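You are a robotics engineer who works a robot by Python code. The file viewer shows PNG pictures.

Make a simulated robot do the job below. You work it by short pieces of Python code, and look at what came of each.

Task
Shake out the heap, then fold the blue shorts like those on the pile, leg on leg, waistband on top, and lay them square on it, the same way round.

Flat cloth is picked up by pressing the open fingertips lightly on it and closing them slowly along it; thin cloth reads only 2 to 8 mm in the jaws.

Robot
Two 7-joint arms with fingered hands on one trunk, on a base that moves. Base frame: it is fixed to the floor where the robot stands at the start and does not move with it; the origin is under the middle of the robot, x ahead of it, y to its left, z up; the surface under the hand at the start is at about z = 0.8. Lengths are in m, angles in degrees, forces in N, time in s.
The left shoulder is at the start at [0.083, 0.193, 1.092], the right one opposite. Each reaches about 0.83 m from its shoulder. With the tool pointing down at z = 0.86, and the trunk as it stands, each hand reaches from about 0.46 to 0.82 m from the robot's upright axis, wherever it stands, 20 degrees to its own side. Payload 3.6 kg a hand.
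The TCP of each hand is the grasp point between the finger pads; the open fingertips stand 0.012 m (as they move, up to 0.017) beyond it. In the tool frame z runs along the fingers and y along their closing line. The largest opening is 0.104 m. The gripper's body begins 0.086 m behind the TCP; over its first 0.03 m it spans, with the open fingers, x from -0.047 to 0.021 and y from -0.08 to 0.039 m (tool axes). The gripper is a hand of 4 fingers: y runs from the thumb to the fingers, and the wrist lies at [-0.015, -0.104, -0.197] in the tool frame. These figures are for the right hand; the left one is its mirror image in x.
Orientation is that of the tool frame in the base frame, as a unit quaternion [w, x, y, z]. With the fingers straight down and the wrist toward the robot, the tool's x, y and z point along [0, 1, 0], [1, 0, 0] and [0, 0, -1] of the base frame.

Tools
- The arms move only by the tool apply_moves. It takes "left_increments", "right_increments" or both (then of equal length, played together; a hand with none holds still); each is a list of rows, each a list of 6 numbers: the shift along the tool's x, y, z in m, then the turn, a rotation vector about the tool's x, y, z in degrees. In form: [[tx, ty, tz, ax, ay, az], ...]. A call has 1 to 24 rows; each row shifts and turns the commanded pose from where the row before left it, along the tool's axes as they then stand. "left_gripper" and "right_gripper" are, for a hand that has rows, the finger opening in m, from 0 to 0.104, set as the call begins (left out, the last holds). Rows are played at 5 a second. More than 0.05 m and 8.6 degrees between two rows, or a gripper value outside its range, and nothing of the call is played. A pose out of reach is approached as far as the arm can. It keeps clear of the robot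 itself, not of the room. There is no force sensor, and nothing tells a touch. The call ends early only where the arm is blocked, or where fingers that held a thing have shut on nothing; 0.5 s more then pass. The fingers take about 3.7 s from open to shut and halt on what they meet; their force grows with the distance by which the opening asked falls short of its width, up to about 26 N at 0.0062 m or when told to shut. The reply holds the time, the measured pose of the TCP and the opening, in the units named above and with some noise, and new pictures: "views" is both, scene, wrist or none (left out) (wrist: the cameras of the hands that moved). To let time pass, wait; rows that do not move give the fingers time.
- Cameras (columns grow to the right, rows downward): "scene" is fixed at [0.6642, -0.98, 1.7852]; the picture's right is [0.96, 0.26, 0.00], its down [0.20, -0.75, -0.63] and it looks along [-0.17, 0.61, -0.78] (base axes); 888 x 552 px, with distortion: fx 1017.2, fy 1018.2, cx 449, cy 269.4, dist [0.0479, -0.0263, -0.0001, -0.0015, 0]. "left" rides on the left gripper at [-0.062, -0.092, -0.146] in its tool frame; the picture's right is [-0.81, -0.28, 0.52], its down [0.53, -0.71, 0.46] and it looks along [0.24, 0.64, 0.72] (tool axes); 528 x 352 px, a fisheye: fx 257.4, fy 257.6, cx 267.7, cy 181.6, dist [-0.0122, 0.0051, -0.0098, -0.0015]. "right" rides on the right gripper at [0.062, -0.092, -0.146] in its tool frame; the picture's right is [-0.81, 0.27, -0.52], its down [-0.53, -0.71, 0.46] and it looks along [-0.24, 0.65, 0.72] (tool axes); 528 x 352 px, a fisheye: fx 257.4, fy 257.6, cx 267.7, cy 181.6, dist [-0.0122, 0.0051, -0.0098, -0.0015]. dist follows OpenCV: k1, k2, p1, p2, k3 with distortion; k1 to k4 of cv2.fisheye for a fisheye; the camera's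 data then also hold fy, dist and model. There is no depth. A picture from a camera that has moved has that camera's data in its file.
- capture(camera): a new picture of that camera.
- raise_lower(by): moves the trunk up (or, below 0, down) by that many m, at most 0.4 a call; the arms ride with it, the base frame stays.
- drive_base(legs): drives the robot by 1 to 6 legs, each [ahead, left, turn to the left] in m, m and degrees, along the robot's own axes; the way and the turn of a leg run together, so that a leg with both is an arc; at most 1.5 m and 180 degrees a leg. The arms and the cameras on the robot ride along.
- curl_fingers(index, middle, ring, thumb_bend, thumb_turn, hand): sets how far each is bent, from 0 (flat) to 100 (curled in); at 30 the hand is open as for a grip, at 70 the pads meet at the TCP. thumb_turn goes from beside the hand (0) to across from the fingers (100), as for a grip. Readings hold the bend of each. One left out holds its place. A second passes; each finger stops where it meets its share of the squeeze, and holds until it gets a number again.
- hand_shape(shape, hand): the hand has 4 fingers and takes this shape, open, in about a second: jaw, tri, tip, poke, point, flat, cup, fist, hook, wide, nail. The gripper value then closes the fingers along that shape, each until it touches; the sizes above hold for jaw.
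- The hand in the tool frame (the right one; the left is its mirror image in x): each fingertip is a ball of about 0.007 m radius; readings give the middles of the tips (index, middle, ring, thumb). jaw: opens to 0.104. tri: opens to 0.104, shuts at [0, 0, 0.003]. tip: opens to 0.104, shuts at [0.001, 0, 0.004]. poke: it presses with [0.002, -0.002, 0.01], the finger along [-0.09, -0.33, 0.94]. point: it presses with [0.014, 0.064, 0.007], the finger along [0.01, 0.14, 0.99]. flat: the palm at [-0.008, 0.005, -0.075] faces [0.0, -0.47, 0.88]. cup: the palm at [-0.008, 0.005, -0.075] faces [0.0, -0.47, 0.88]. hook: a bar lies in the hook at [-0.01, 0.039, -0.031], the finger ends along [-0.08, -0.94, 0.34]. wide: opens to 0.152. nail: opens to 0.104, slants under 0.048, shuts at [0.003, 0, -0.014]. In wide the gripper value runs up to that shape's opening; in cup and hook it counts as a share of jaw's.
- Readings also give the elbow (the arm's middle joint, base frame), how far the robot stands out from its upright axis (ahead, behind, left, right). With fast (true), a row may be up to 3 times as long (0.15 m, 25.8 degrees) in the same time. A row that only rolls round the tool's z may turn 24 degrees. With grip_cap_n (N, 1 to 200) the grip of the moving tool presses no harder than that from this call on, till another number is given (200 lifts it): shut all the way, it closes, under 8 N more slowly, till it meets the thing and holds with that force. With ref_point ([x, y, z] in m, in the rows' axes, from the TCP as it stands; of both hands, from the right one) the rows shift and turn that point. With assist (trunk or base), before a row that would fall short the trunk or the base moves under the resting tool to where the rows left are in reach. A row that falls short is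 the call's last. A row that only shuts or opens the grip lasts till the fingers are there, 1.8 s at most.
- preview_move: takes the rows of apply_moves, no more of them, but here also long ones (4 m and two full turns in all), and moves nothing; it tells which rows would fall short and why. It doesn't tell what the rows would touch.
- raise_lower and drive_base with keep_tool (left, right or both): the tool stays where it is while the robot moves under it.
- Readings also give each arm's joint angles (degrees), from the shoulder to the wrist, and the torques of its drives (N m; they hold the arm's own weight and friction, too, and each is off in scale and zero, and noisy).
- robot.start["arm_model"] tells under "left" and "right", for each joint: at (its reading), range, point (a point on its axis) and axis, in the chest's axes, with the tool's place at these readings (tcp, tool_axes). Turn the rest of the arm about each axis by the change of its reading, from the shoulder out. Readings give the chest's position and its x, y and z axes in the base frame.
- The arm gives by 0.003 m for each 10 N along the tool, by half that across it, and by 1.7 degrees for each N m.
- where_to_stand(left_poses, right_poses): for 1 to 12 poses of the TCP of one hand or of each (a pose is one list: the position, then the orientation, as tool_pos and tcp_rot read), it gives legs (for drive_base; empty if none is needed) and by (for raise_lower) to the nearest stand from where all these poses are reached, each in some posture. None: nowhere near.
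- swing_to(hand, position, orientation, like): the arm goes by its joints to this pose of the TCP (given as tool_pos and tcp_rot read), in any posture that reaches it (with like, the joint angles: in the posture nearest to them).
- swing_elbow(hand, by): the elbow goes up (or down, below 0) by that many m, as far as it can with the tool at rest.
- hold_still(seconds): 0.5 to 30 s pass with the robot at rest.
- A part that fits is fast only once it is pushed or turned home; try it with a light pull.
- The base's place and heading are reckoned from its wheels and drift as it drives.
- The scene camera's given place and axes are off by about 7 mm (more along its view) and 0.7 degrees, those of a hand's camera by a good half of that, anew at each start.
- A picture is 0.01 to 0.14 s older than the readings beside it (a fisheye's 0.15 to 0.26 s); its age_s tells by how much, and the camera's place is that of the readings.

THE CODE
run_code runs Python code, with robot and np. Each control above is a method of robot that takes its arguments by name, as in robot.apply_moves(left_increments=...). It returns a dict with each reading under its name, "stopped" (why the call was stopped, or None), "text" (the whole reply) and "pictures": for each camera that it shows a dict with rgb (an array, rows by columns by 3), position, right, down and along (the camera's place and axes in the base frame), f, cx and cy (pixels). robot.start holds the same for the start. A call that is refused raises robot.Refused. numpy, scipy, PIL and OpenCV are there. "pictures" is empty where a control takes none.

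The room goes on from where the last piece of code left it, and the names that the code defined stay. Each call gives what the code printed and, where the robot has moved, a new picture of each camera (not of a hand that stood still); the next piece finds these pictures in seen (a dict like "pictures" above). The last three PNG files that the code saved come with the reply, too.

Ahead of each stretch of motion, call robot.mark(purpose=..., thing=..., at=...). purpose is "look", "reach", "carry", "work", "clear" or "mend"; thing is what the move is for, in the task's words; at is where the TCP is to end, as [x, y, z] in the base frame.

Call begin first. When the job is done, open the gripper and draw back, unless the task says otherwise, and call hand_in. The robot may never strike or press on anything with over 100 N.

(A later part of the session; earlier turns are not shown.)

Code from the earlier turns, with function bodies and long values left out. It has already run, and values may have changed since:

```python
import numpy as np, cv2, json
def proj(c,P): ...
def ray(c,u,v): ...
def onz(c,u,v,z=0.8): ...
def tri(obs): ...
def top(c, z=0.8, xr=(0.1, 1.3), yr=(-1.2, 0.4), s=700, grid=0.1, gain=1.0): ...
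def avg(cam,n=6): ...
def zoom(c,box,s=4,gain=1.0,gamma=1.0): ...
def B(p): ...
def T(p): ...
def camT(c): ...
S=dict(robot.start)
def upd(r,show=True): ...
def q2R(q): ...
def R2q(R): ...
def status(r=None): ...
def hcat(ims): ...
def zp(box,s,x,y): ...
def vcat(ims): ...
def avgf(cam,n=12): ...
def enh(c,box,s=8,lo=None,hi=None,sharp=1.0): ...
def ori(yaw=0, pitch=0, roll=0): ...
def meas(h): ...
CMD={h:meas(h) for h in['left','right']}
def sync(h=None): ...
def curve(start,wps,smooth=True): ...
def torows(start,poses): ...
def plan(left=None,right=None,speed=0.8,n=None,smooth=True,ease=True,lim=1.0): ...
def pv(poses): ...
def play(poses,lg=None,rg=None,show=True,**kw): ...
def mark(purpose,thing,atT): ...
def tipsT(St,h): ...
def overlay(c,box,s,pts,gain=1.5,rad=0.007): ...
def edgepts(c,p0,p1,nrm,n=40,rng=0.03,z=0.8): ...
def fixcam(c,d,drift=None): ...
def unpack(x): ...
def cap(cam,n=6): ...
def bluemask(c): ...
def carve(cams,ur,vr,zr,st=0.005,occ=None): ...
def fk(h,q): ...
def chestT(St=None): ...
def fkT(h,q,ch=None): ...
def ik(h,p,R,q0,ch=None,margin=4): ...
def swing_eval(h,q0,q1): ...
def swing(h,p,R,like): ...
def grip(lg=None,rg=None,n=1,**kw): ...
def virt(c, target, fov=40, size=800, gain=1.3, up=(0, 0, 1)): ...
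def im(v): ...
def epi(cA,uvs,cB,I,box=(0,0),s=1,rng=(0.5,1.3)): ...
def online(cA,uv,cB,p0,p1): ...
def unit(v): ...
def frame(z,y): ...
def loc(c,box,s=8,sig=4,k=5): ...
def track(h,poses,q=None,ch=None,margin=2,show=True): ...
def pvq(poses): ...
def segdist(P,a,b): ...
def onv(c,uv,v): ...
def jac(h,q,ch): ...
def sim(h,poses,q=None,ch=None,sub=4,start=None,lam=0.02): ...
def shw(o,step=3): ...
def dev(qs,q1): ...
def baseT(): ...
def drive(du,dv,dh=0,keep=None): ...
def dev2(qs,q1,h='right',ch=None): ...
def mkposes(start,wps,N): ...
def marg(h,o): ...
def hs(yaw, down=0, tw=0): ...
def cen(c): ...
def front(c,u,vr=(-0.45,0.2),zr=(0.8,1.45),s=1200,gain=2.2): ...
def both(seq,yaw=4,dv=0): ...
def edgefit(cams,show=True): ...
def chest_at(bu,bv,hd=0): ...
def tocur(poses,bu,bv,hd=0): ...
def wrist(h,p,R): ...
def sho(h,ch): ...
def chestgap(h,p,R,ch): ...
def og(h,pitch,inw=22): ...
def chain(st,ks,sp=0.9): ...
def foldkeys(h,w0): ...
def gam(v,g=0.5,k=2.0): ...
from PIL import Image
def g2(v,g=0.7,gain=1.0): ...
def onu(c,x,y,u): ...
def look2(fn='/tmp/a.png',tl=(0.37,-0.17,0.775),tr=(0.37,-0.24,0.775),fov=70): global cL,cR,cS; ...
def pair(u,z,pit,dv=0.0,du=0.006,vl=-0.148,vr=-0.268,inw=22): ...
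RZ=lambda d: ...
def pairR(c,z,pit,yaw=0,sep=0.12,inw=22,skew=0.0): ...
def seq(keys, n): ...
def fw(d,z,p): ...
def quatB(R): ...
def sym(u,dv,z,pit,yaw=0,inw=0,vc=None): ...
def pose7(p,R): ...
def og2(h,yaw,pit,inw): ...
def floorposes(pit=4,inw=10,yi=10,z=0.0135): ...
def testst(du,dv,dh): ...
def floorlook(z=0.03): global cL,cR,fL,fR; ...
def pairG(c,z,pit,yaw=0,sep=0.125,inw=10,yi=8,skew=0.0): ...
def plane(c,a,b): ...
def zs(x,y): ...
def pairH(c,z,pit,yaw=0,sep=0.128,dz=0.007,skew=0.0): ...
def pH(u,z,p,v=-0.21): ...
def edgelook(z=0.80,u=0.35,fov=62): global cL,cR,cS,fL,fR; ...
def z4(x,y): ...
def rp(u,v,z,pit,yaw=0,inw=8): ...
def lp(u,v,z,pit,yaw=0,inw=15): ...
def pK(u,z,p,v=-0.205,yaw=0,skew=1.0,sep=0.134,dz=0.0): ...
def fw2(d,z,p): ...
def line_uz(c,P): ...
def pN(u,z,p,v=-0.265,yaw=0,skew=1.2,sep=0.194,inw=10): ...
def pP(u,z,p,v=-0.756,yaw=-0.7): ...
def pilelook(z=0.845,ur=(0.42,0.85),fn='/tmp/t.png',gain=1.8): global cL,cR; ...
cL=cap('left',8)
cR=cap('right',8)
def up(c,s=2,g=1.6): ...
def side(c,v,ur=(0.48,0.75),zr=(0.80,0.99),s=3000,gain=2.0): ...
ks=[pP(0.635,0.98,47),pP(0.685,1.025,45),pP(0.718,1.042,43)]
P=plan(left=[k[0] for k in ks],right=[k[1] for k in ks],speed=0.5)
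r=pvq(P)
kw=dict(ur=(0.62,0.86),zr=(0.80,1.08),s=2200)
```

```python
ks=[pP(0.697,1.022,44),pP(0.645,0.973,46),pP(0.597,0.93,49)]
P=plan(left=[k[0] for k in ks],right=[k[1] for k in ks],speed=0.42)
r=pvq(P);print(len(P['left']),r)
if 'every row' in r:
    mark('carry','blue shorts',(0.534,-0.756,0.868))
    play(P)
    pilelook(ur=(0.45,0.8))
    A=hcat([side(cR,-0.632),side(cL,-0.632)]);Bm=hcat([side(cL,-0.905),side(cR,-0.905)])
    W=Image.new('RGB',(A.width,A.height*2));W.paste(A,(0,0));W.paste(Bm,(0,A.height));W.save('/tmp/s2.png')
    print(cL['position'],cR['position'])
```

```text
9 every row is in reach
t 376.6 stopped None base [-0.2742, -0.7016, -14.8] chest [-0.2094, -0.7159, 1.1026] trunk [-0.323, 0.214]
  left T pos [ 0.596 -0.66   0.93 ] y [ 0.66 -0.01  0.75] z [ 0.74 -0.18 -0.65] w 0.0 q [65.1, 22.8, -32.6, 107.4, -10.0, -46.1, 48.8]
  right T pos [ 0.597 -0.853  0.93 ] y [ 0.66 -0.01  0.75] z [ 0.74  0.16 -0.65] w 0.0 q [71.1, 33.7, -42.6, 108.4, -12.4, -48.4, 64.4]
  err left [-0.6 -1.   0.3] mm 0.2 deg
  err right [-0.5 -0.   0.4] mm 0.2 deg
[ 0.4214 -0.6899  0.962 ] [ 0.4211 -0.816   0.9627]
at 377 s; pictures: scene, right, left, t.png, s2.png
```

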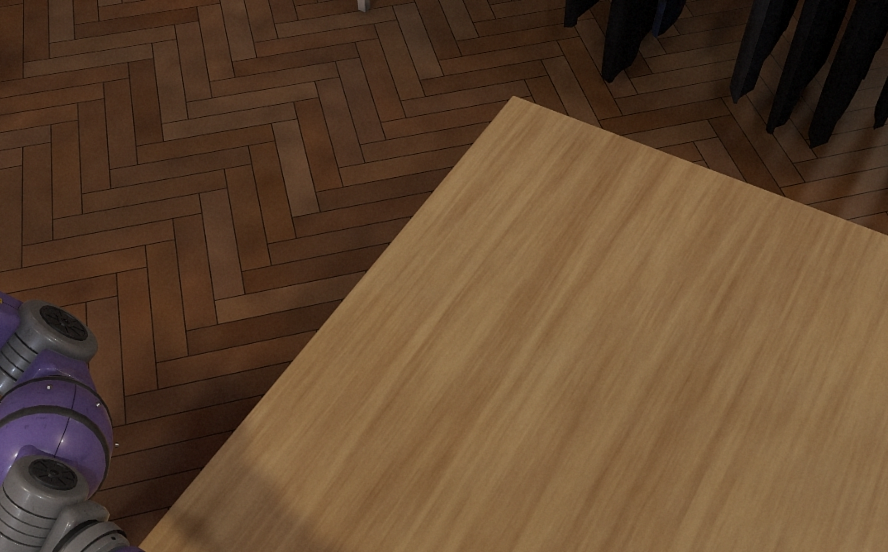

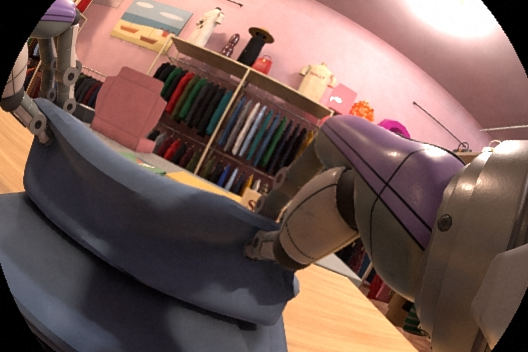

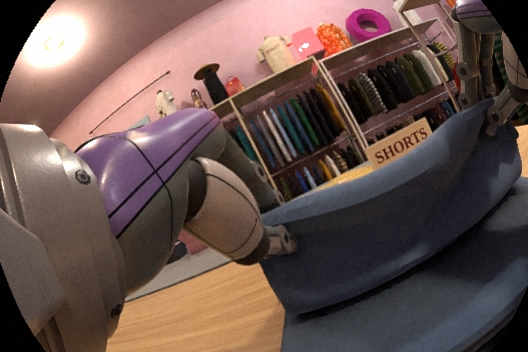

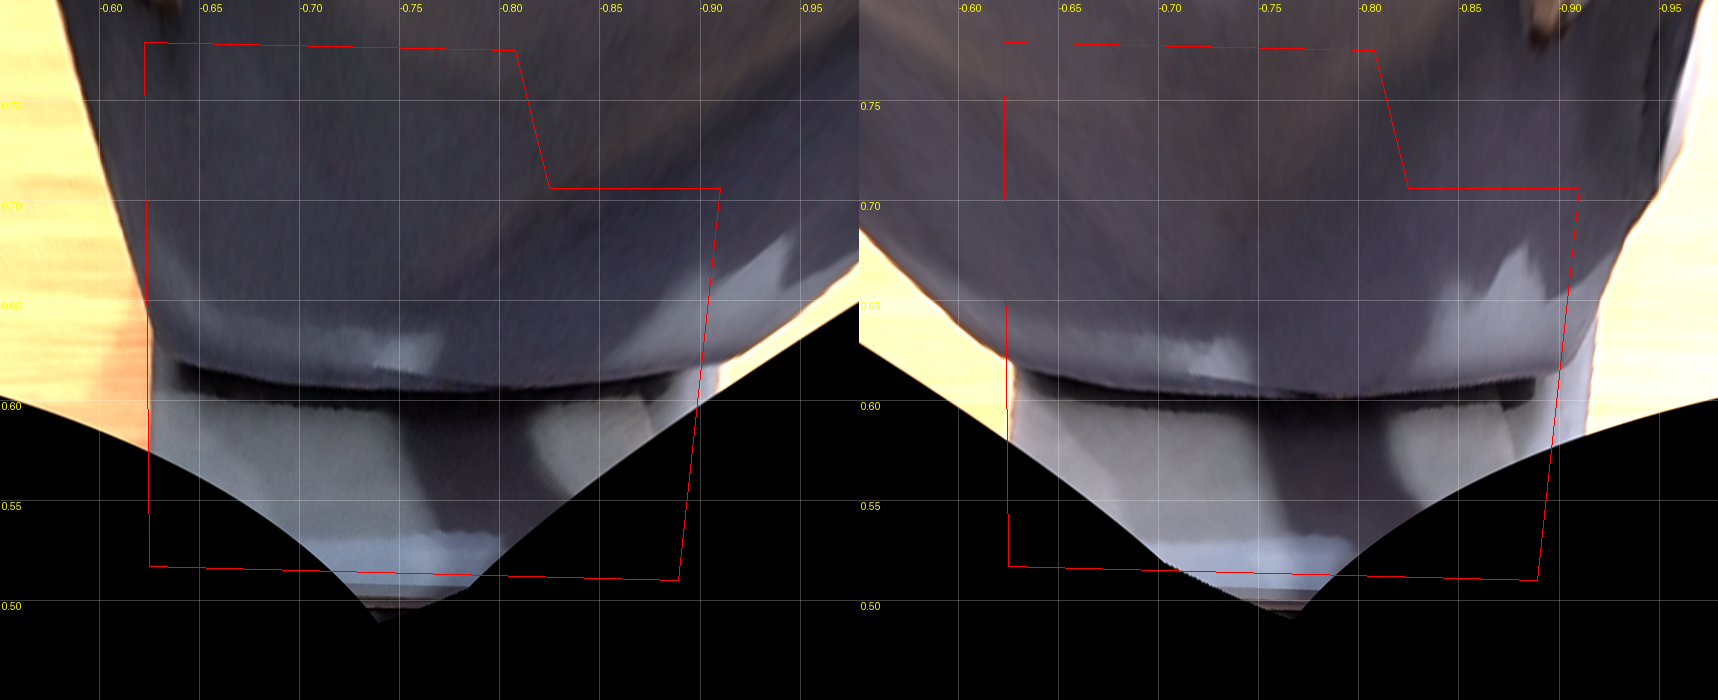

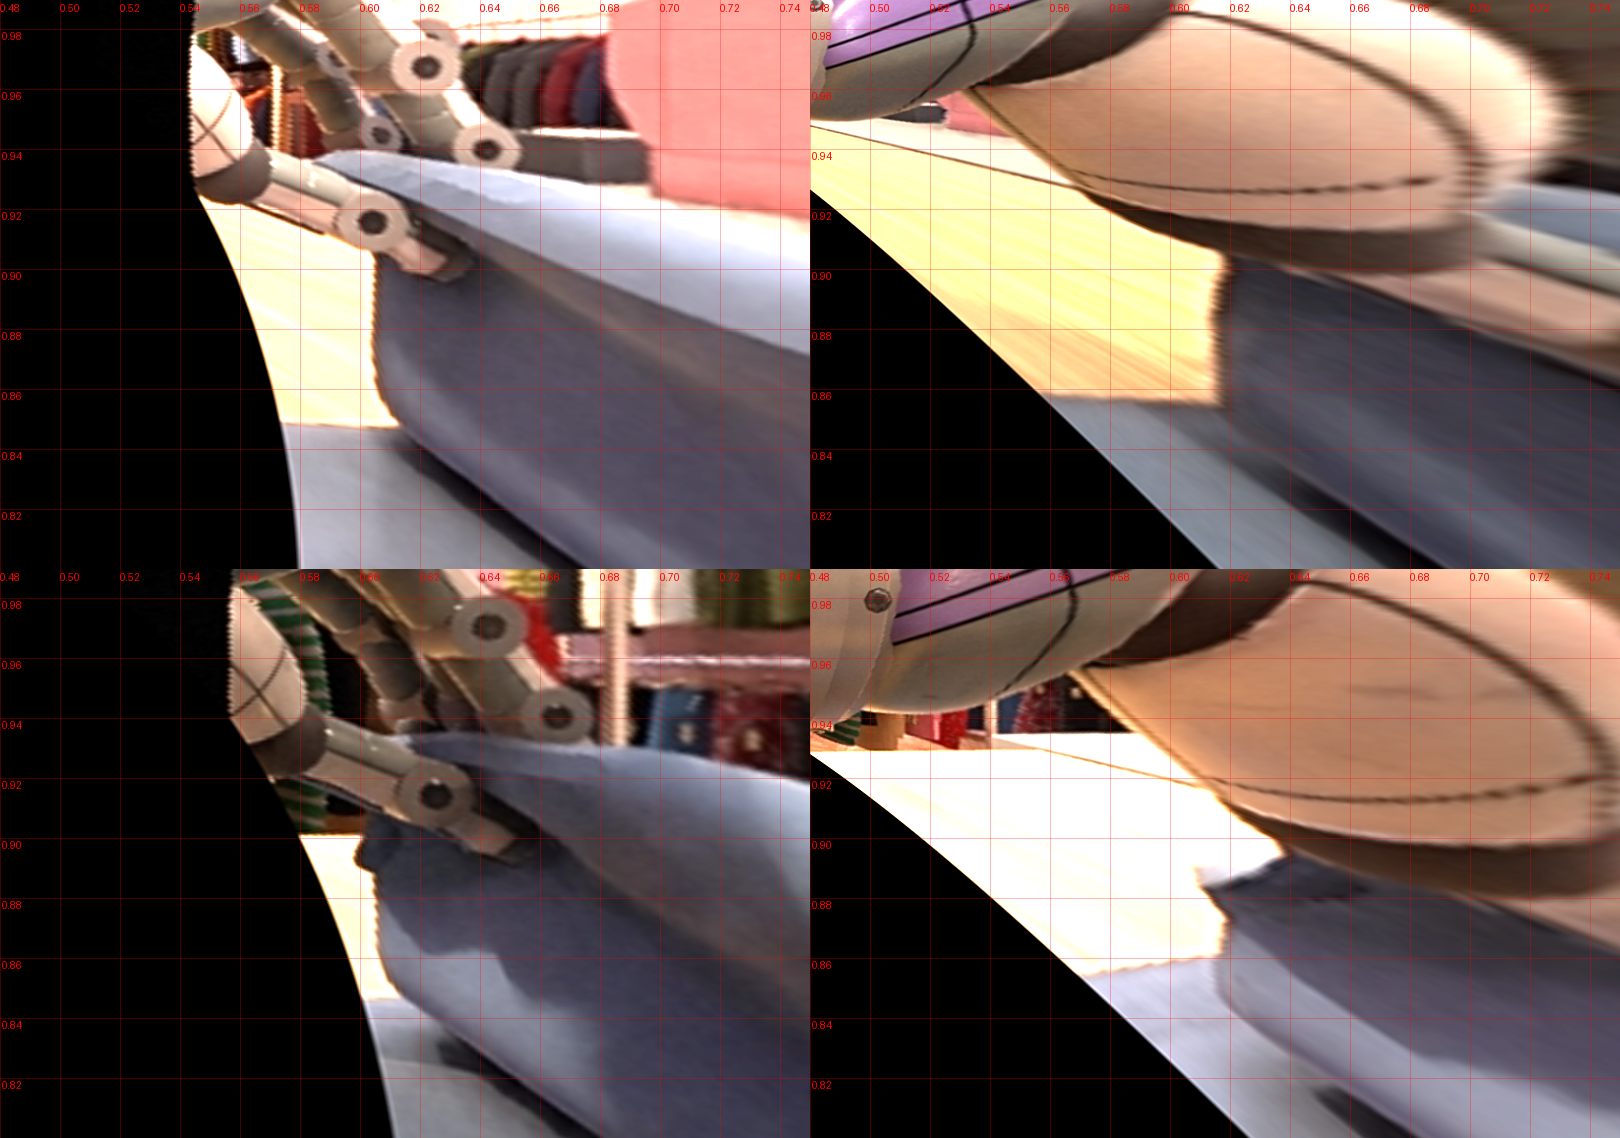

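```python
ks=[pP(0.556,0.894,53),pP(0.529,0.869,55)]
P=plan(left=[k[0] for k in ks],right=[k[1] for k in ks],speed=0.36)
r=pvq(P);print(len(P['left']),r)
if 'every row' in r:
    play(P)
    cL=cap('left',8); cR=cap('right',8)
    hcat([up(cL,2,1.8),up(cR,2,1.8)]).save('/tmp/a3.png')
    print(cL['position'],cR['position'])
    print(tipsT(S,'left'),tipsT(S,'right'))
```

```text
7 every row is in reach
t 378.8 stopped None base [-0.2742, -0.7016, -14.8] chest [-0.2095, -0.716, 1.1026] trunk [-0.323, 0.214]
  left T pos [ 0.528 -0.66   0.87 ] y [ 0.57 -0.01  0.82] z [ 0.81 -0.18 -0.56] w 0.0 q [44.3, 21.2, -28.5, 115.0, -31.5, -33.8, 56.9]
  right T pos [ 0.529 -0.853  0.87 ] y [ 0.57 -0.01  0.82] z [ 0.81  0.17 -0.56] w 0.0 q [50.4, 33.9, -38.5, 116.0, -38.1, -41.5, 76.1]
  err left [-0.8 -1.   1.2] mm 0.2 deg
  err right [-0.6 -0.4  1.5] mm 0.3 deg
[ 0.3506 -0.6893  0.8824] [ 0.3503 -0.8162  0.8831]
[[ 0.5336 -0.6677  0.8724]
 [ 0.5372 -0.6539  0.8705]
 [ 0.5325 -0.6325  0.8681]
 [ 0.5234 -0.662   0.8563]] [[ 0.5351 -0.8456  0.872 ]
 [ 0.5362 -0.8664  0.868 ]
 [ 0.5344 -0.8821  0.8677]
 [ 0.5233 -0.8512  0.8556]]
at 379 s; pictures: scene, right, left
```

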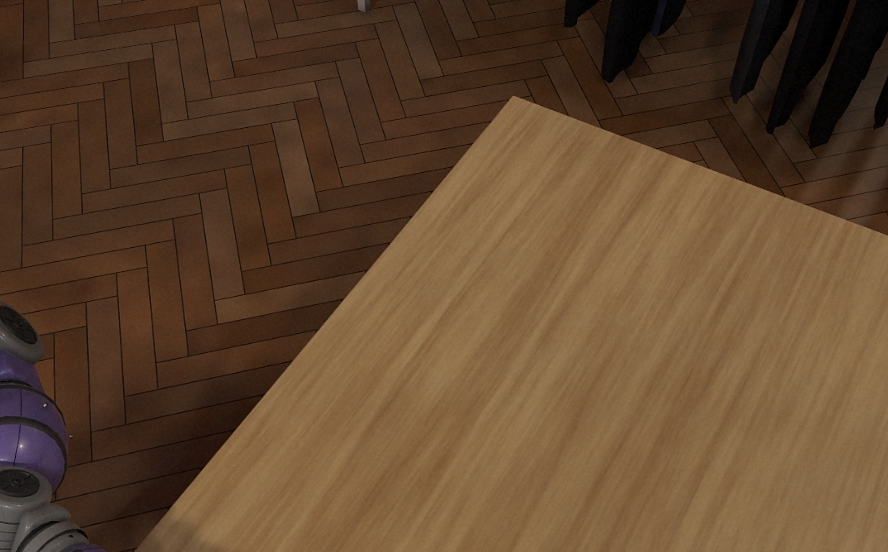

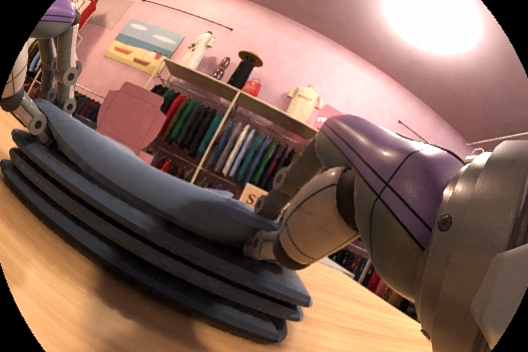

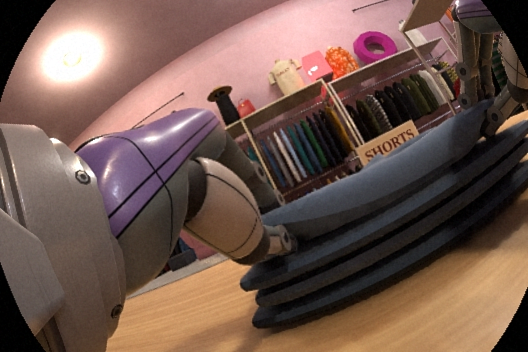

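View /tmp/a3.png

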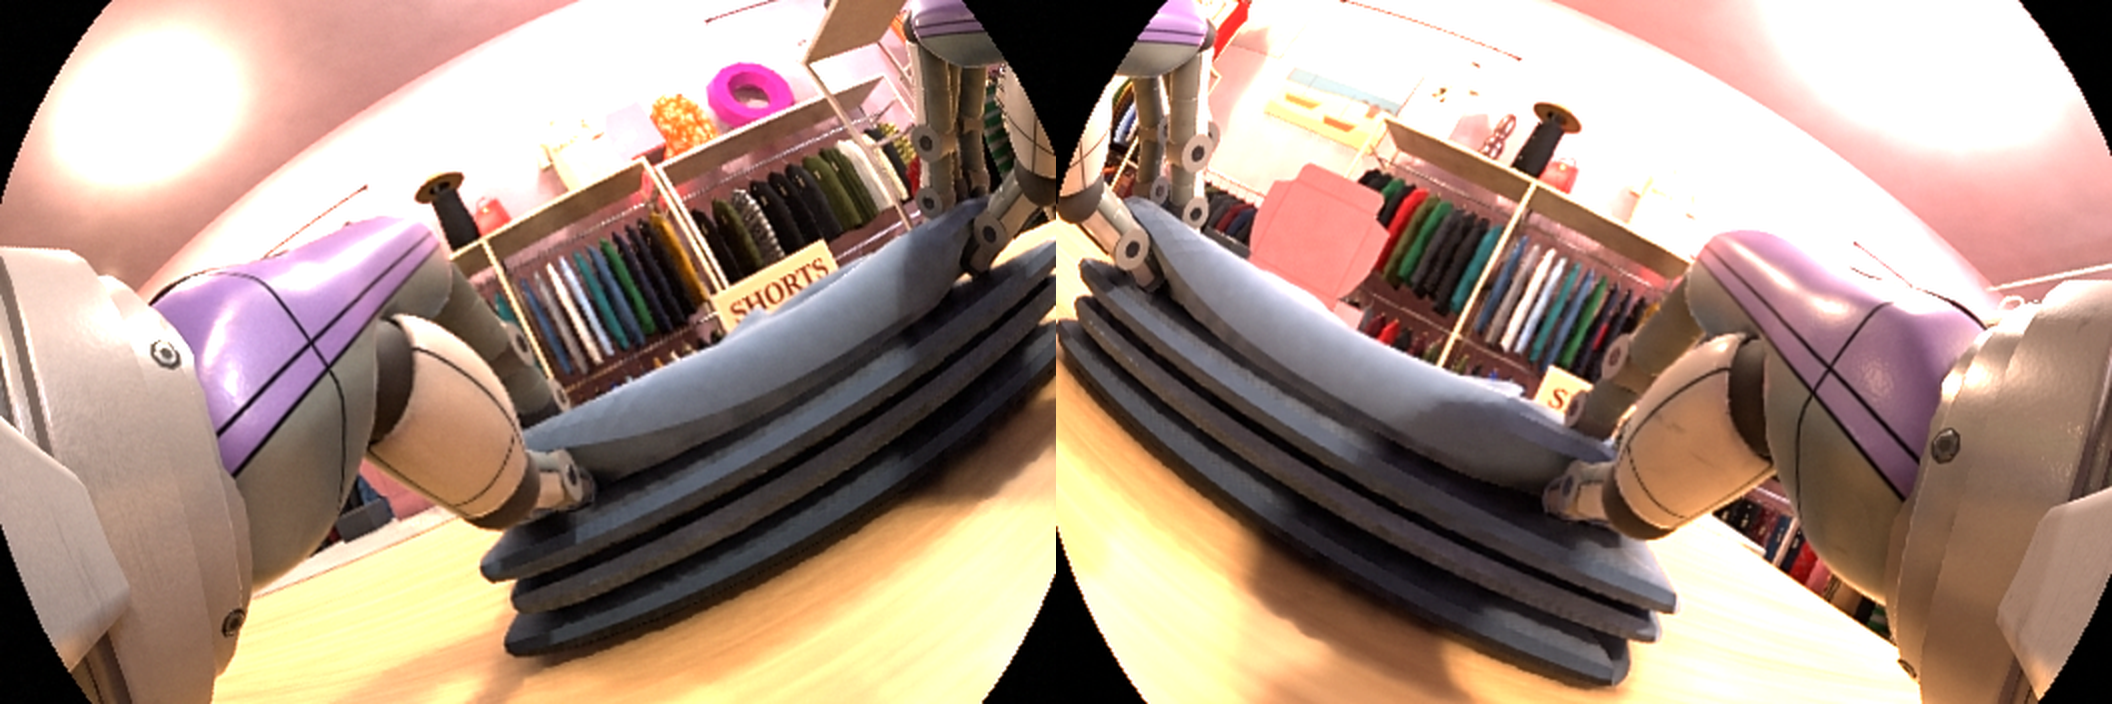

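```python
mark('clear','blue shorts',(0.50,-0.756,1.0))
k0=(CMD['left'],CMD['right']);k1=pP(0.529,0.871,55);k2=pP(0.526,0.881,55);k3=pP(0.505,0.881,56);k4=pP(0.478,0.882,56)
P={h:seq([(0,k0[i]),(1,k1[i]),(5,k2[i]),(7,k3[i]),(9,k4[i])],9) for i,h in enumerate(('left','right'))}
r=pvq(P);print(r)
if 'every row' in r:
    play(P,lg=0.03,rg=0.03)
    cL=cap('left',8); cR=cap('right',8)
    hcat([up(cL,2,1.8),up(cR,2,1.8)]).save('/tmp/a4.png')
    print(tipsT(S,'left'),tipsT(S,'right'))
```

```text
every row is in reach
t 381.9 stopped None base [-0.2743, -0.7016, -14.8] chest [-0.2096, -0.7159, 1.1027] trunk [-0.323, 0.214]
  left T pos [ 0.476 -0.66   0.882] y [ 0.56 -0.01  0.83] z [ 0.81 -0.19 -0.55] w 0.031 q [36.7, 23.3, -28.4, 126.1, -34.2, -37.5, 56.1]
  right T pos [ 0.478 -0.854  0.882] y [ 0.56 -0.01  0.83] z [ 0.82  0.16 -0.55] w 0.0314 q [43.5, 37.2, -37.8, 126.8, -40.7, -46.2, 75.2]
  err left [-1.6 -1.3  0.2] mm 0.2 deg
  err right [-0.4 -1.   0.2] mm 0.1 deg
[[ 0.49   -0.6674  0.8986]
 [ 0.4931 -0.6503  0.897 ]
 [ 0.4929 -0.6325  0.8982]
 [ 0.4659 -0.6612  0.8618]] [[ 0.4931 -0.8484  0.8983]
 [ 0.4949 -0.8647  0.8974]
 [ 0.494  -0.8808  0.898 ]
 [ 0.4681 -0.8532  0.8614]]
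at 382 s; pictures: scene, right, left
```

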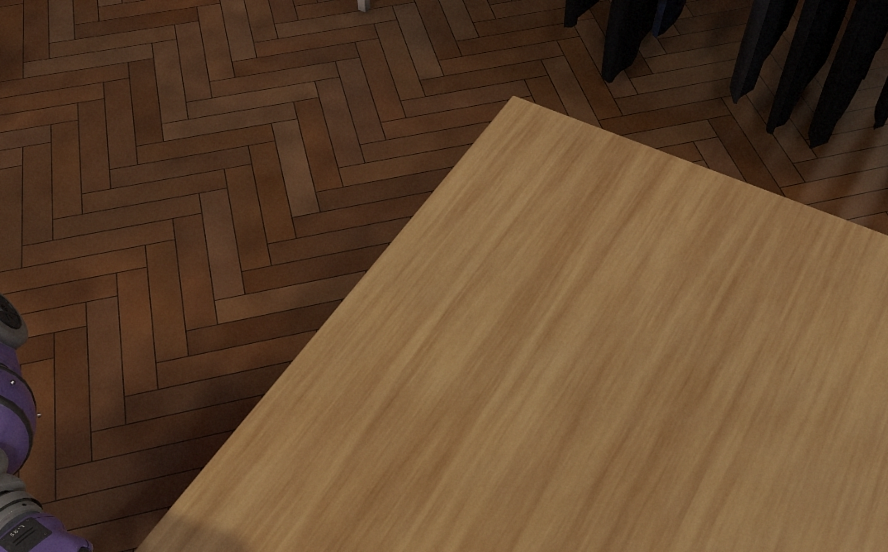

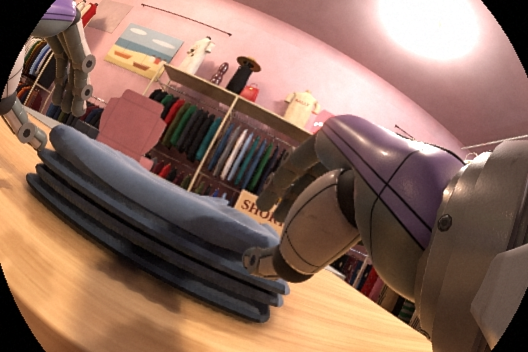

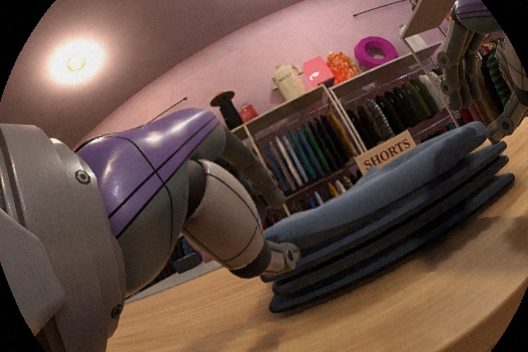

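View /tmp/a4.png

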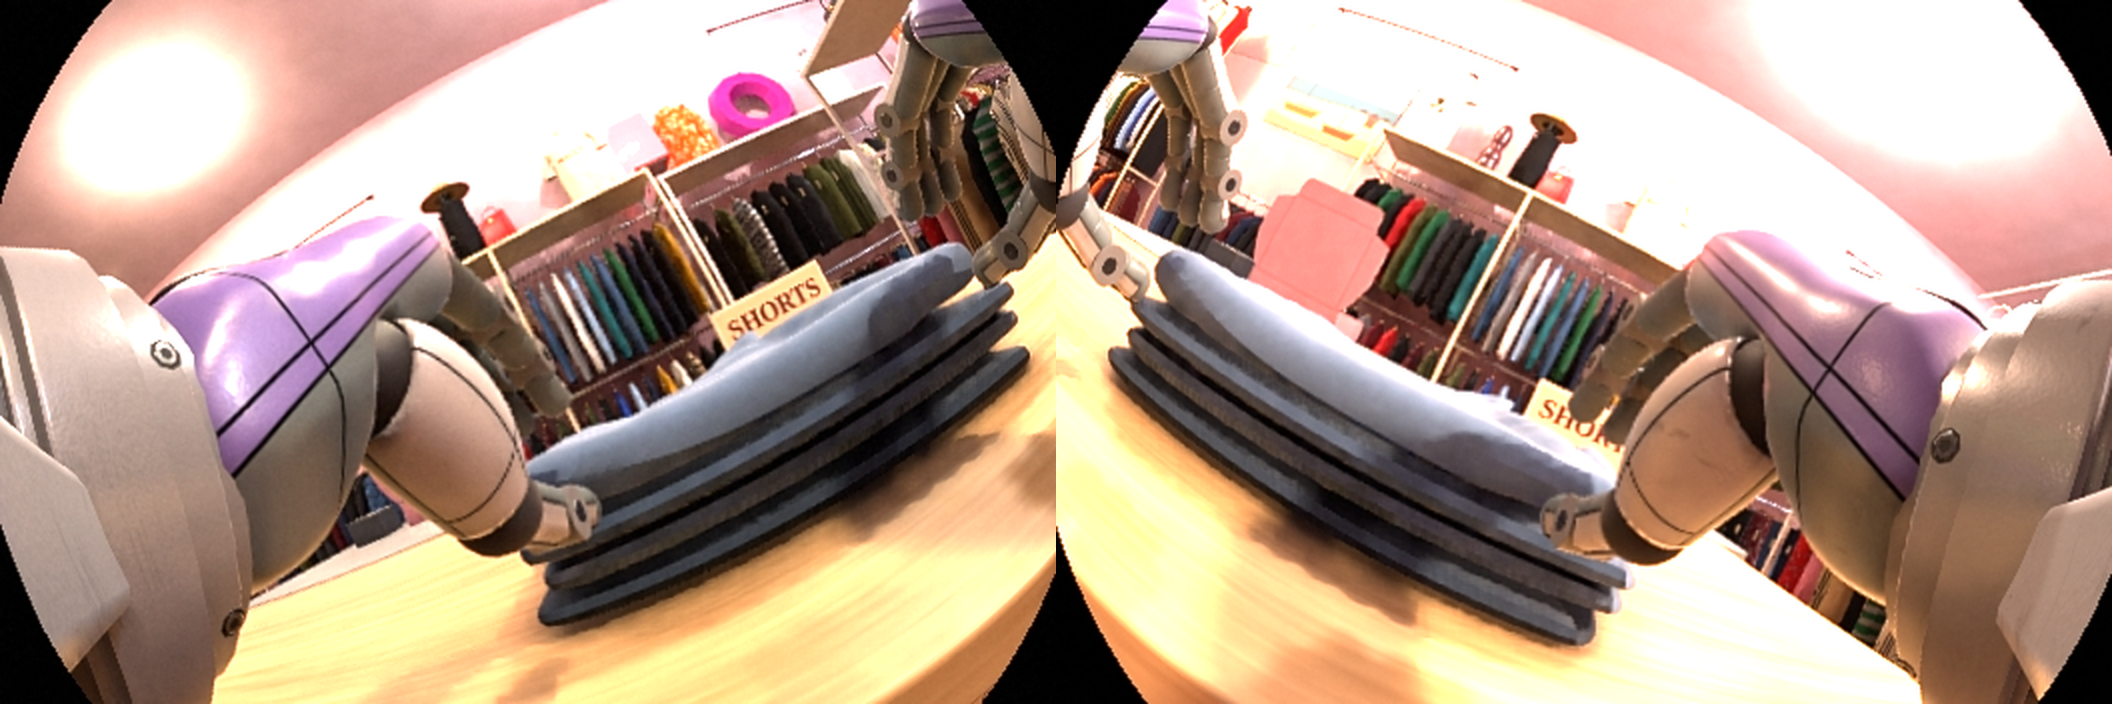

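```python
ks=[pP(0.465,0.93,48),pP(0.50,1.0,28)]
P=plan(left=[k[0] for k in ks],right=[k[1] for k in ks],speed=0.6)
r=pvq(P);print(len(P['left']),r)
if 'every row' in r:
    play(P,lg=0.07,rg=0.07)
    pilelook(z=0.858)
    hcat([up(cL,2,1.6),up(cR,2,1.6)]).save('/tmp/a5.png')
    print(cL['position'],cR['position'])
```

```text
7 every row is in reach
t 383.7 stopped None base [-0.2743, -0.7016, -14.8] chest [-0.2096, -0.7159, 1.1025] trunk [-0.323, 0.214]
  left T pos [ 0.498 -0.66   1.   ] y [ 0.88 -0.02  0.47] z [ 0.46 -0.18 -0.87] w 0.0689 q [76.5, 20.2, -25.9, 126.7, 15.0, -93.1, 38.9]
  right T pos [ 0.5   -0.853  1.   ] y [ 0.88 -0.01  0.47] z [ 0.46  0.17 -0.87] w 0.0684 q [81.5, 33.7, -33.1, 127.6, 21.6, -88.6, 51.0]
  err left [-1.5 -1.3  0.2] mm 0.3 deg
  err right [-0.3 -0.2  0.3] mm 0.1 deg
[ 0.3463 -0.6898  1.0925] [ 0.3474 -0.8165  1.0936]
at 384 s; pictures: scene, right, left, t.png
```

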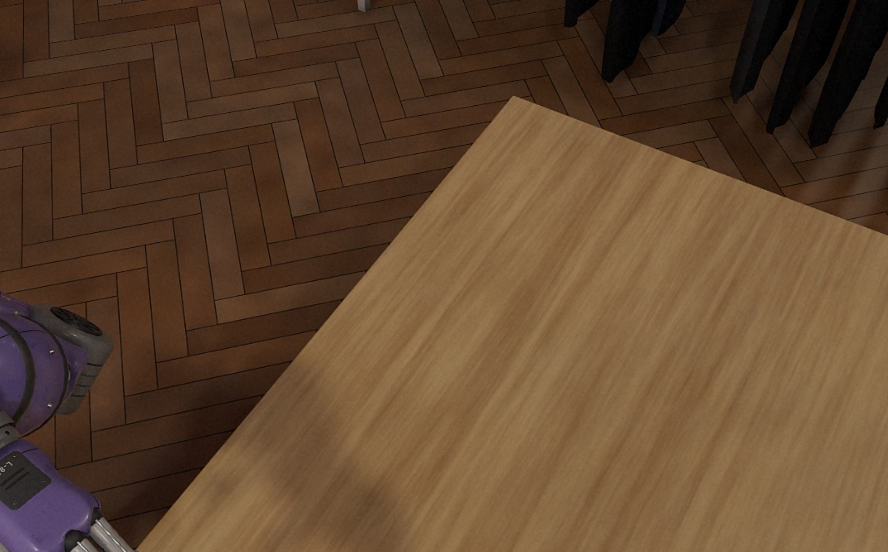

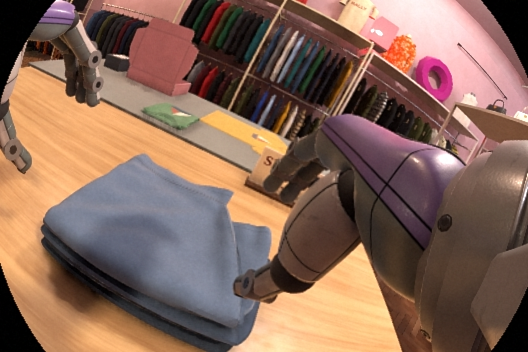

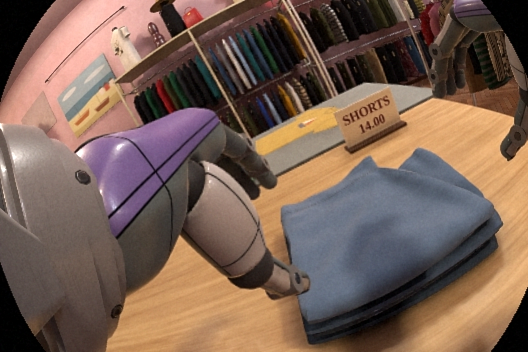

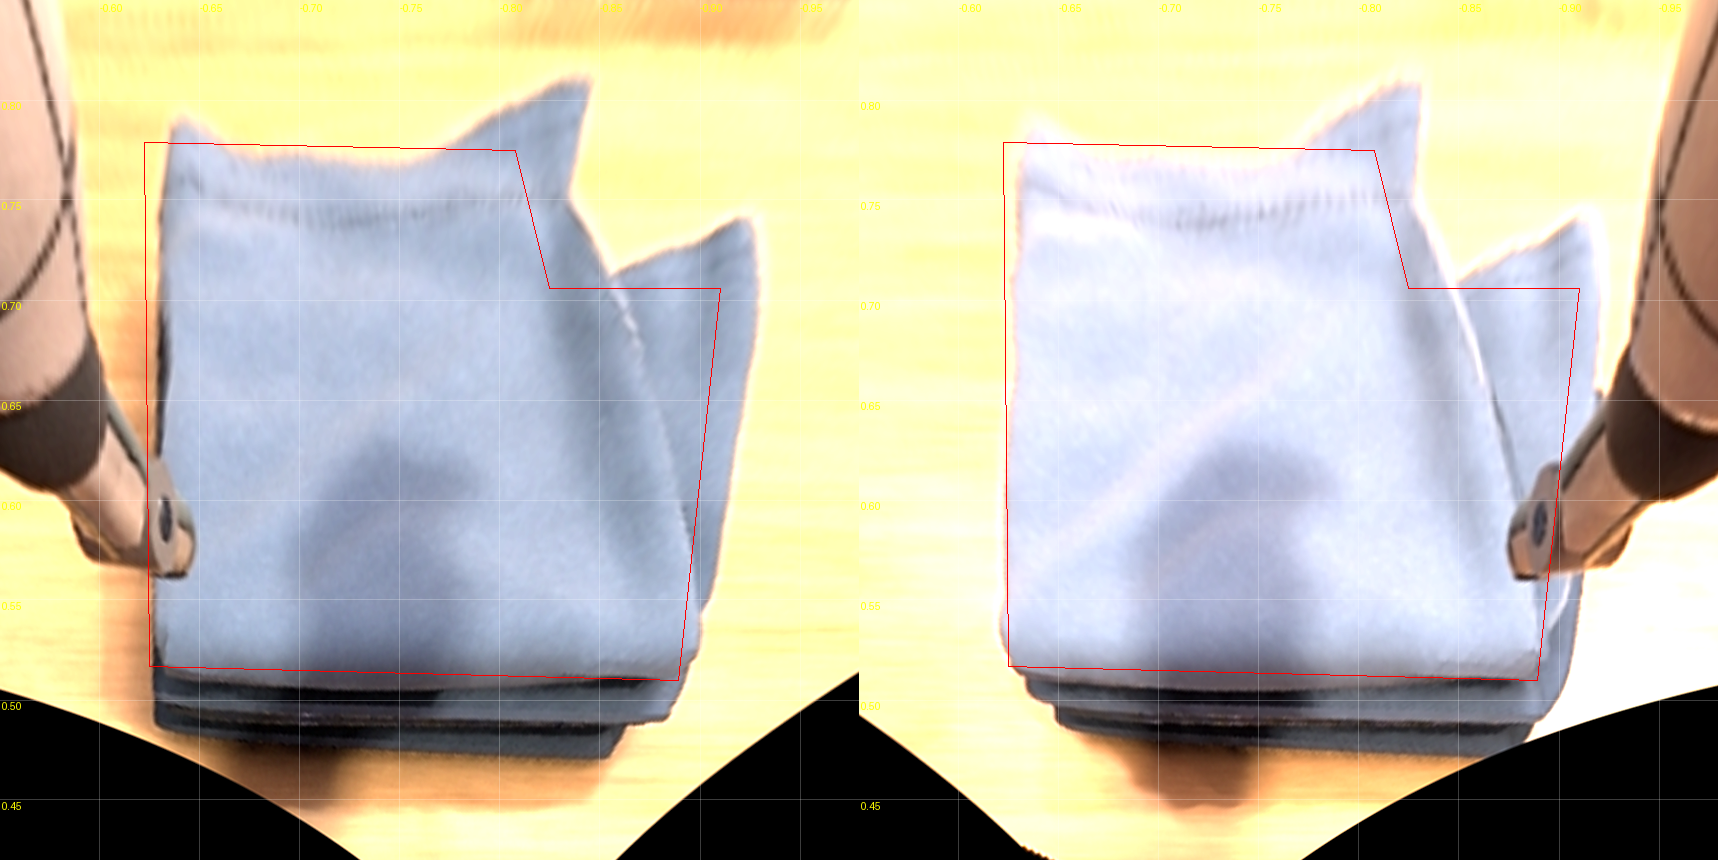

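```python
cL=cap('left',16); cR=cap('right',16)
def crop(c,box,s=5,g=1.35):
    im=np.clip(c['rgb'].astype(float)*g,0,255).astype(np.uint8)
    return Image.fromarray(im).crop(box).resize(((box[2]-box[0])*s,(box[3]-box[1])*s),Image.BICUBIC)
crop(cL,(260,130,520,352),5,1.6).save('/tmp/c1.png')
crop(cR,(30,130,290,352),5,1.3).save('/tmp/c2.png')
```

```text
at 384 s; pictures: c1.png, c2.png
```

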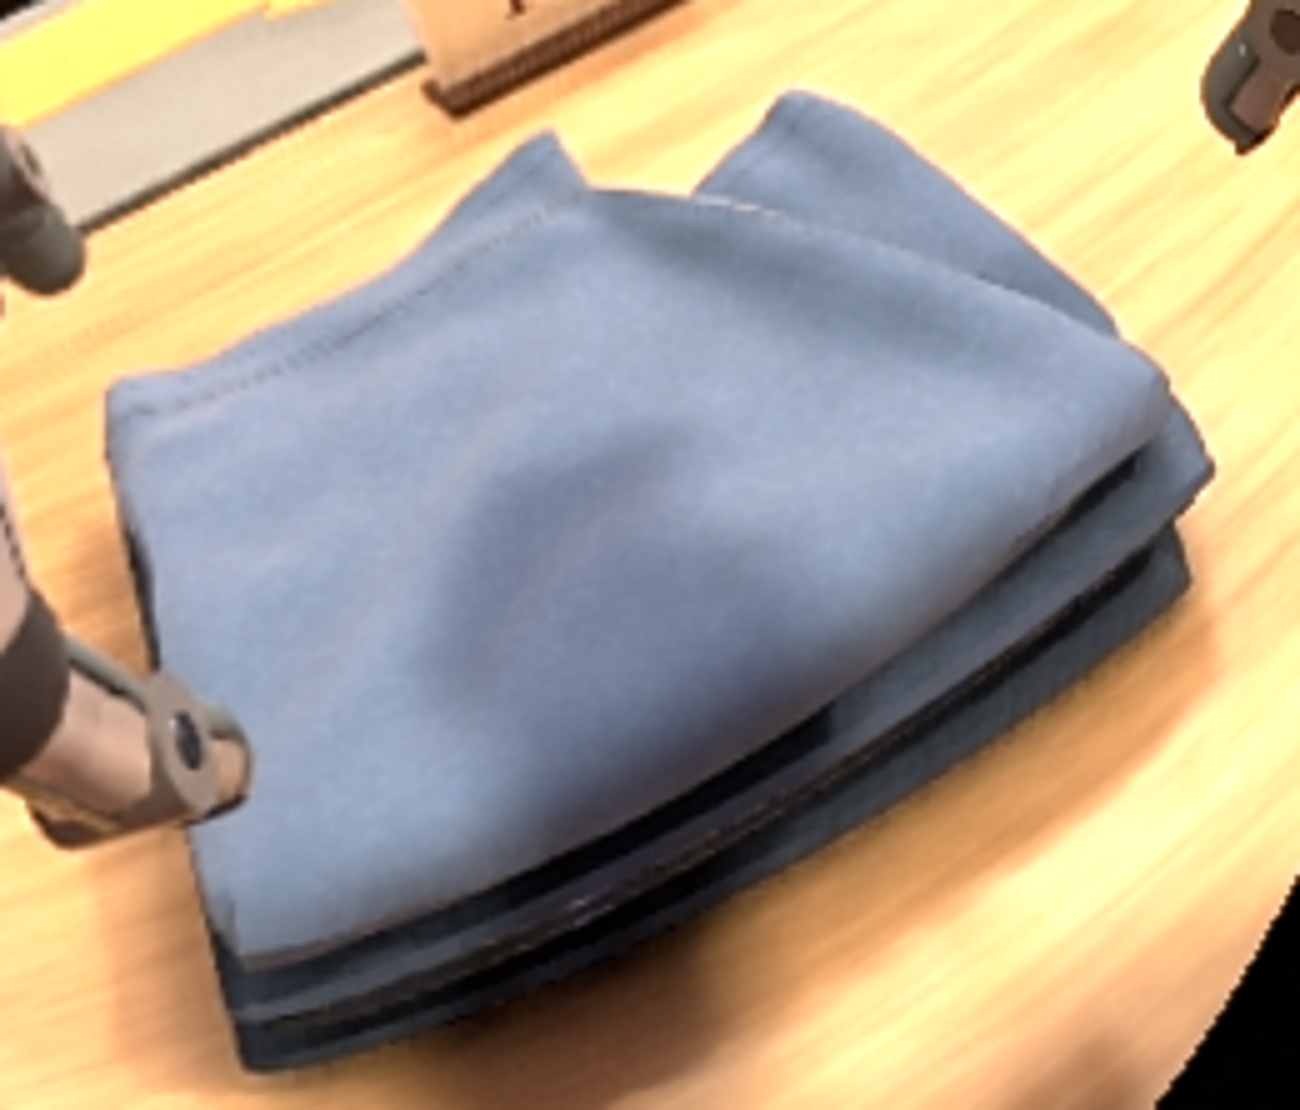

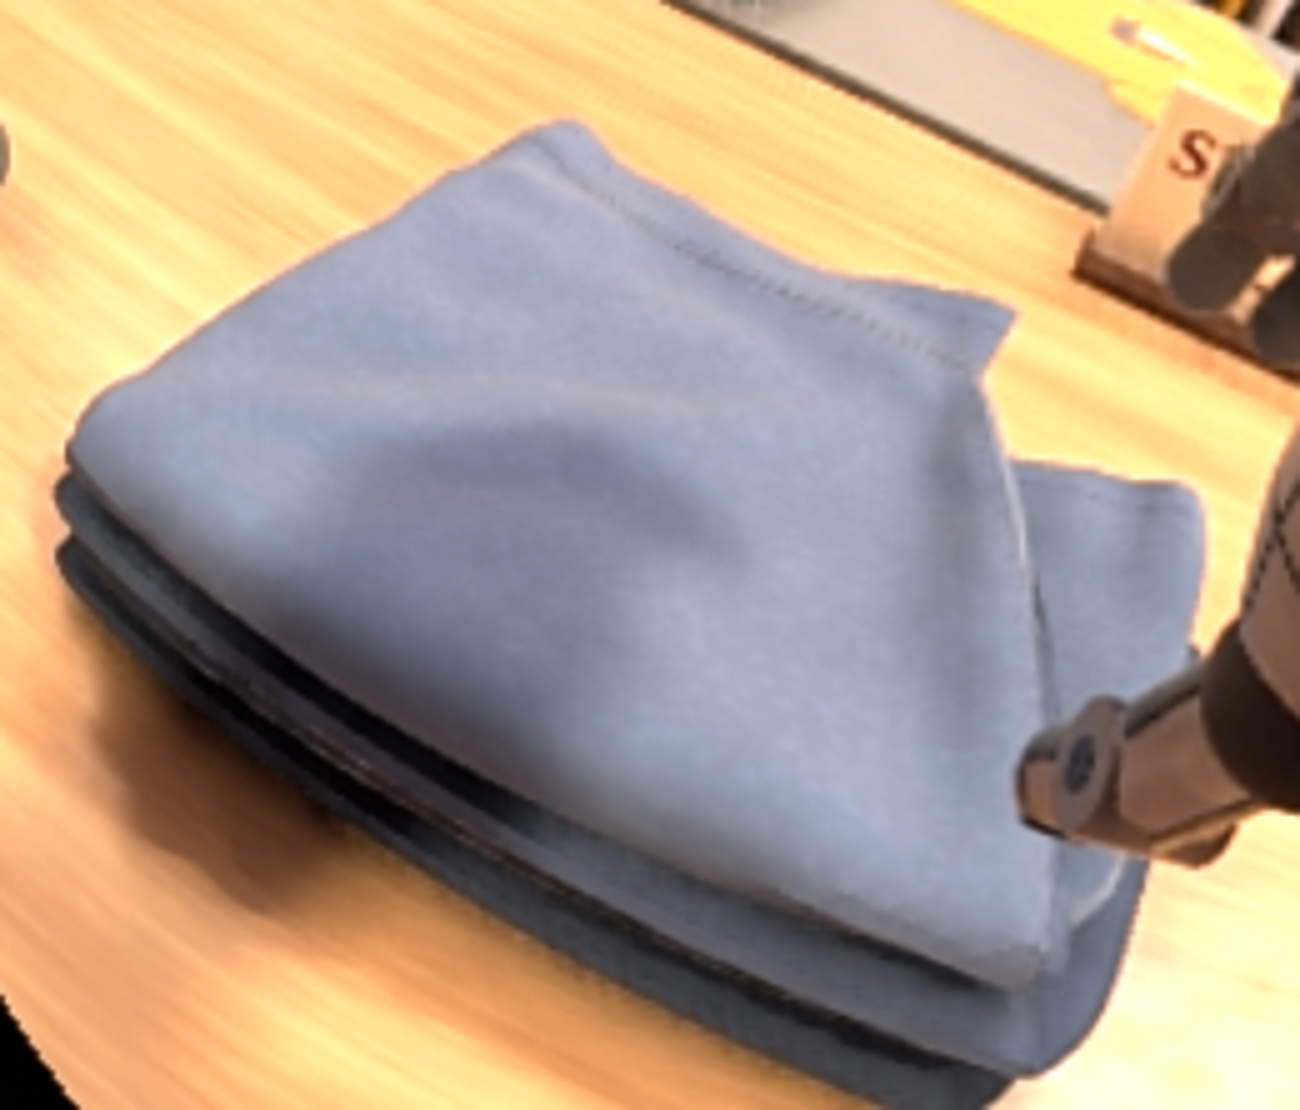

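```python
def L(x,y): return (cL,260+(x+0.5)/5-0.5,130+(y+0.5)/5-0.5)
def R_(x,y): return (cR,30+(x+0.5)/5-0.5,130+(y+0.5)/5-0.5)
for n,a,b in [('waist R tip',(552,128),(1019,312)),('waist R base',(590,188),(985,375)),('waist L',(108,385),(565,118)),('hem corner',(797,88),(1197,488)),('nose L',(243,968),(68,455)),('nose R',(1167,415),(1040,980)),('pile NR',(1215,470),(1045,1075)),('pile NL',(248,1015),(56,490)),('sign foot',(425,93),(1072,270))]:
    P,e=tri([L(*a),R_(*b)]);print(n,np.round(P,3),e)
# dense stereo height by plane sweep
zs=np.arange(0.83,0.91,0.001);ur=(0.48,0.82);vr=(-0.95,-0.60);s=1000
def warp(c,z):
    W=int((vr[1]-vr[0])*s);H=int((ur[1]-ur[0])*s)
    a,b=np.meshgrid(np.arange(W),np.arange(H))
    q=proj(c,np.stack([ur[1]-b/s,vr[1]-a/s,np.full(a.shape,z)],-1)).astype(np.float32)
    g=cv2.remap(c['rgb'].astype(np.float32).mean(2),q[...,0],q[...,1],cv2.INTER_CUBIC)
    g=np.log(np.maximum(g,1));return cv2.GaussianBlur(g,(0,0),1.2)-cv2.GaussianBlur(g,(0,0),6)
sc=[]
for z in zs:
    a=warp(cL,z);b=warp(cR,z);f=lambda x:cv2.GaussianBlur(x,(0,0),9)
    sc.append(f(a*b)/np.sqrt(f(a*a)*f(b*b)+1e-12))
sc=np.array(sc);Z=zs[sc.argmax(0)];Q=sc.max(0)
print('      '+' '.join(f'{v:6.2f}' for v in np.arange(-0.64,-0.91,-0.03)))
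for u in np.arange(0.77,0.50,-0.02):
    print(f'{u:.2f} ',' '.join((f'{Z[int((ur[1]-u)*s),int((vr[1]-v)*s)]:6.3f}' if Q[int((ur[1]-u)*s),int((vr[1]-v)*s)]>0.6 else '   -  ') for v in np.arange(-0.64,-0.91,-0.03)))
```

```text
waist R tip [ 0.762 -0.831  0.882] [array([-0.1, -0.2]), array([-0.1,  0.2])]
waist R base [ 0.738 -0.829  0.866] [array([-0.1, -0.3]), array([-0.1,  0.3])]
waist L [ 0.77  -0.639  0.867] [array([0.2, 0.4]), array([ 0.2, -0.4])]
hem corner [ 0.708 -0.907  0.878] [array([-0.3, -0.5]), array([-0.3,  0.6])]
nose L [ 0.511 -0.633  0.863] [array([-0.1, -0.2]), array([-0.1,  0.2])]
nose R [ 0.516 -0.889  0.857] [array([-0.5, -0.9]), array([-0.4,  1.1])]
pile NR [ 0.504 -0.901  0.837] [array([-0.2, -0.4]), array([-0.2,  0.5])]
pile NL [ 0.509 -0.628  0.849] [array([-0.3, -0.8]), array([-0.4,  0.7])]
sign foot [ 1.022 -0.855  0.799] [array([1.8, 2.4]), array([ 0.9, -2.9])]
       -0.64  -0.67  -0.70  -0.73  -0.76  -0.79  -0.82  -0.85  -0.88  -0.91
0.77   0.863  0.866  0.858  0.859  0.866  0.872  0.879  0.881  0.858    -  
0.75   0.863  0.866  0.863  0.864  0.865  0.870  0.876  0.876  0.865    -  
0.73   0.860  0.869  0.873  0.865  0.868  0.871  0.871  0.871  0.871  0.871
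0.71   0.862  0.870  0.866  0.865  0.866  0.870  0.874  0.874  0.873  0.873
0.69   0.862  0.870  0.866  0.865  0.866  0.868  0.875  0.874  0.870  0.871
0.67   0.860    -    0.865  0.866  0.867  0.868  0.867  0.877  0.871  0.871
0.65   0.861    -    0.865  0.865  0.868  0.867  0.866  0.877    -      -  
0.63   0.863  0.869  0.867  0.867  0.870  0.867  0.866  0.878    -      -  
0.61     -    0.870  0.867  0.869  0.855  0.866  0.867  0.881    -      -  
0.59     -      -    0.871  0.870  0.867  0.868  0.868  0.881    -      -  
0.57     -      -    0.874  0.872  0.870  0.870  0.870  0.884    -      -  
0.55     -    0.840  0.873  0.830  0.872  0.874  0.874  0.832  0.830  0.843
0.53   0.830  0.856  0.856  0.851  0.850  0.876  0.877  0.856  0.845  0.836
0.51   0.830  0.867  0.862  0.872  0.857  0.844  0.830  0.858  0.853    -
at 384 s; pictures: none, as the robot has not moved
```

```python
top(cR,0.80,(0.3,1.3),(-1.6,-0.5),700,0.1,1.0).save('/tmp/t3.png')
print(S['stands out'],T(S['left_elbow']),T(S['right_elbow']))
for tgt in [((0.56,-0.47,0.96),(0.56,-1.07,0.95)),((0.53,-0.47,0.96),(0.53,-1.07,0.95))]:
    Lp=(np.array(tgt[0]),pP(0.5,1,36)[0][1]);Rp=(np.array(tgt[1]),pP(0.5,1,36)[1][1])
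    P=plan(left=[Lp],right=[Rp],speed=0.7)
    print(len(P['left']),pvq(P))
```

```text
[0.64, 0.28, 0.36, 0.43] [ 0.2235 -0.4564  0.894 ] [ 0.2215 -1.0973  0.932 ]
8 every row is in reach
8 every row is in reach
at 384 s; pictures: scene, t3.png
```

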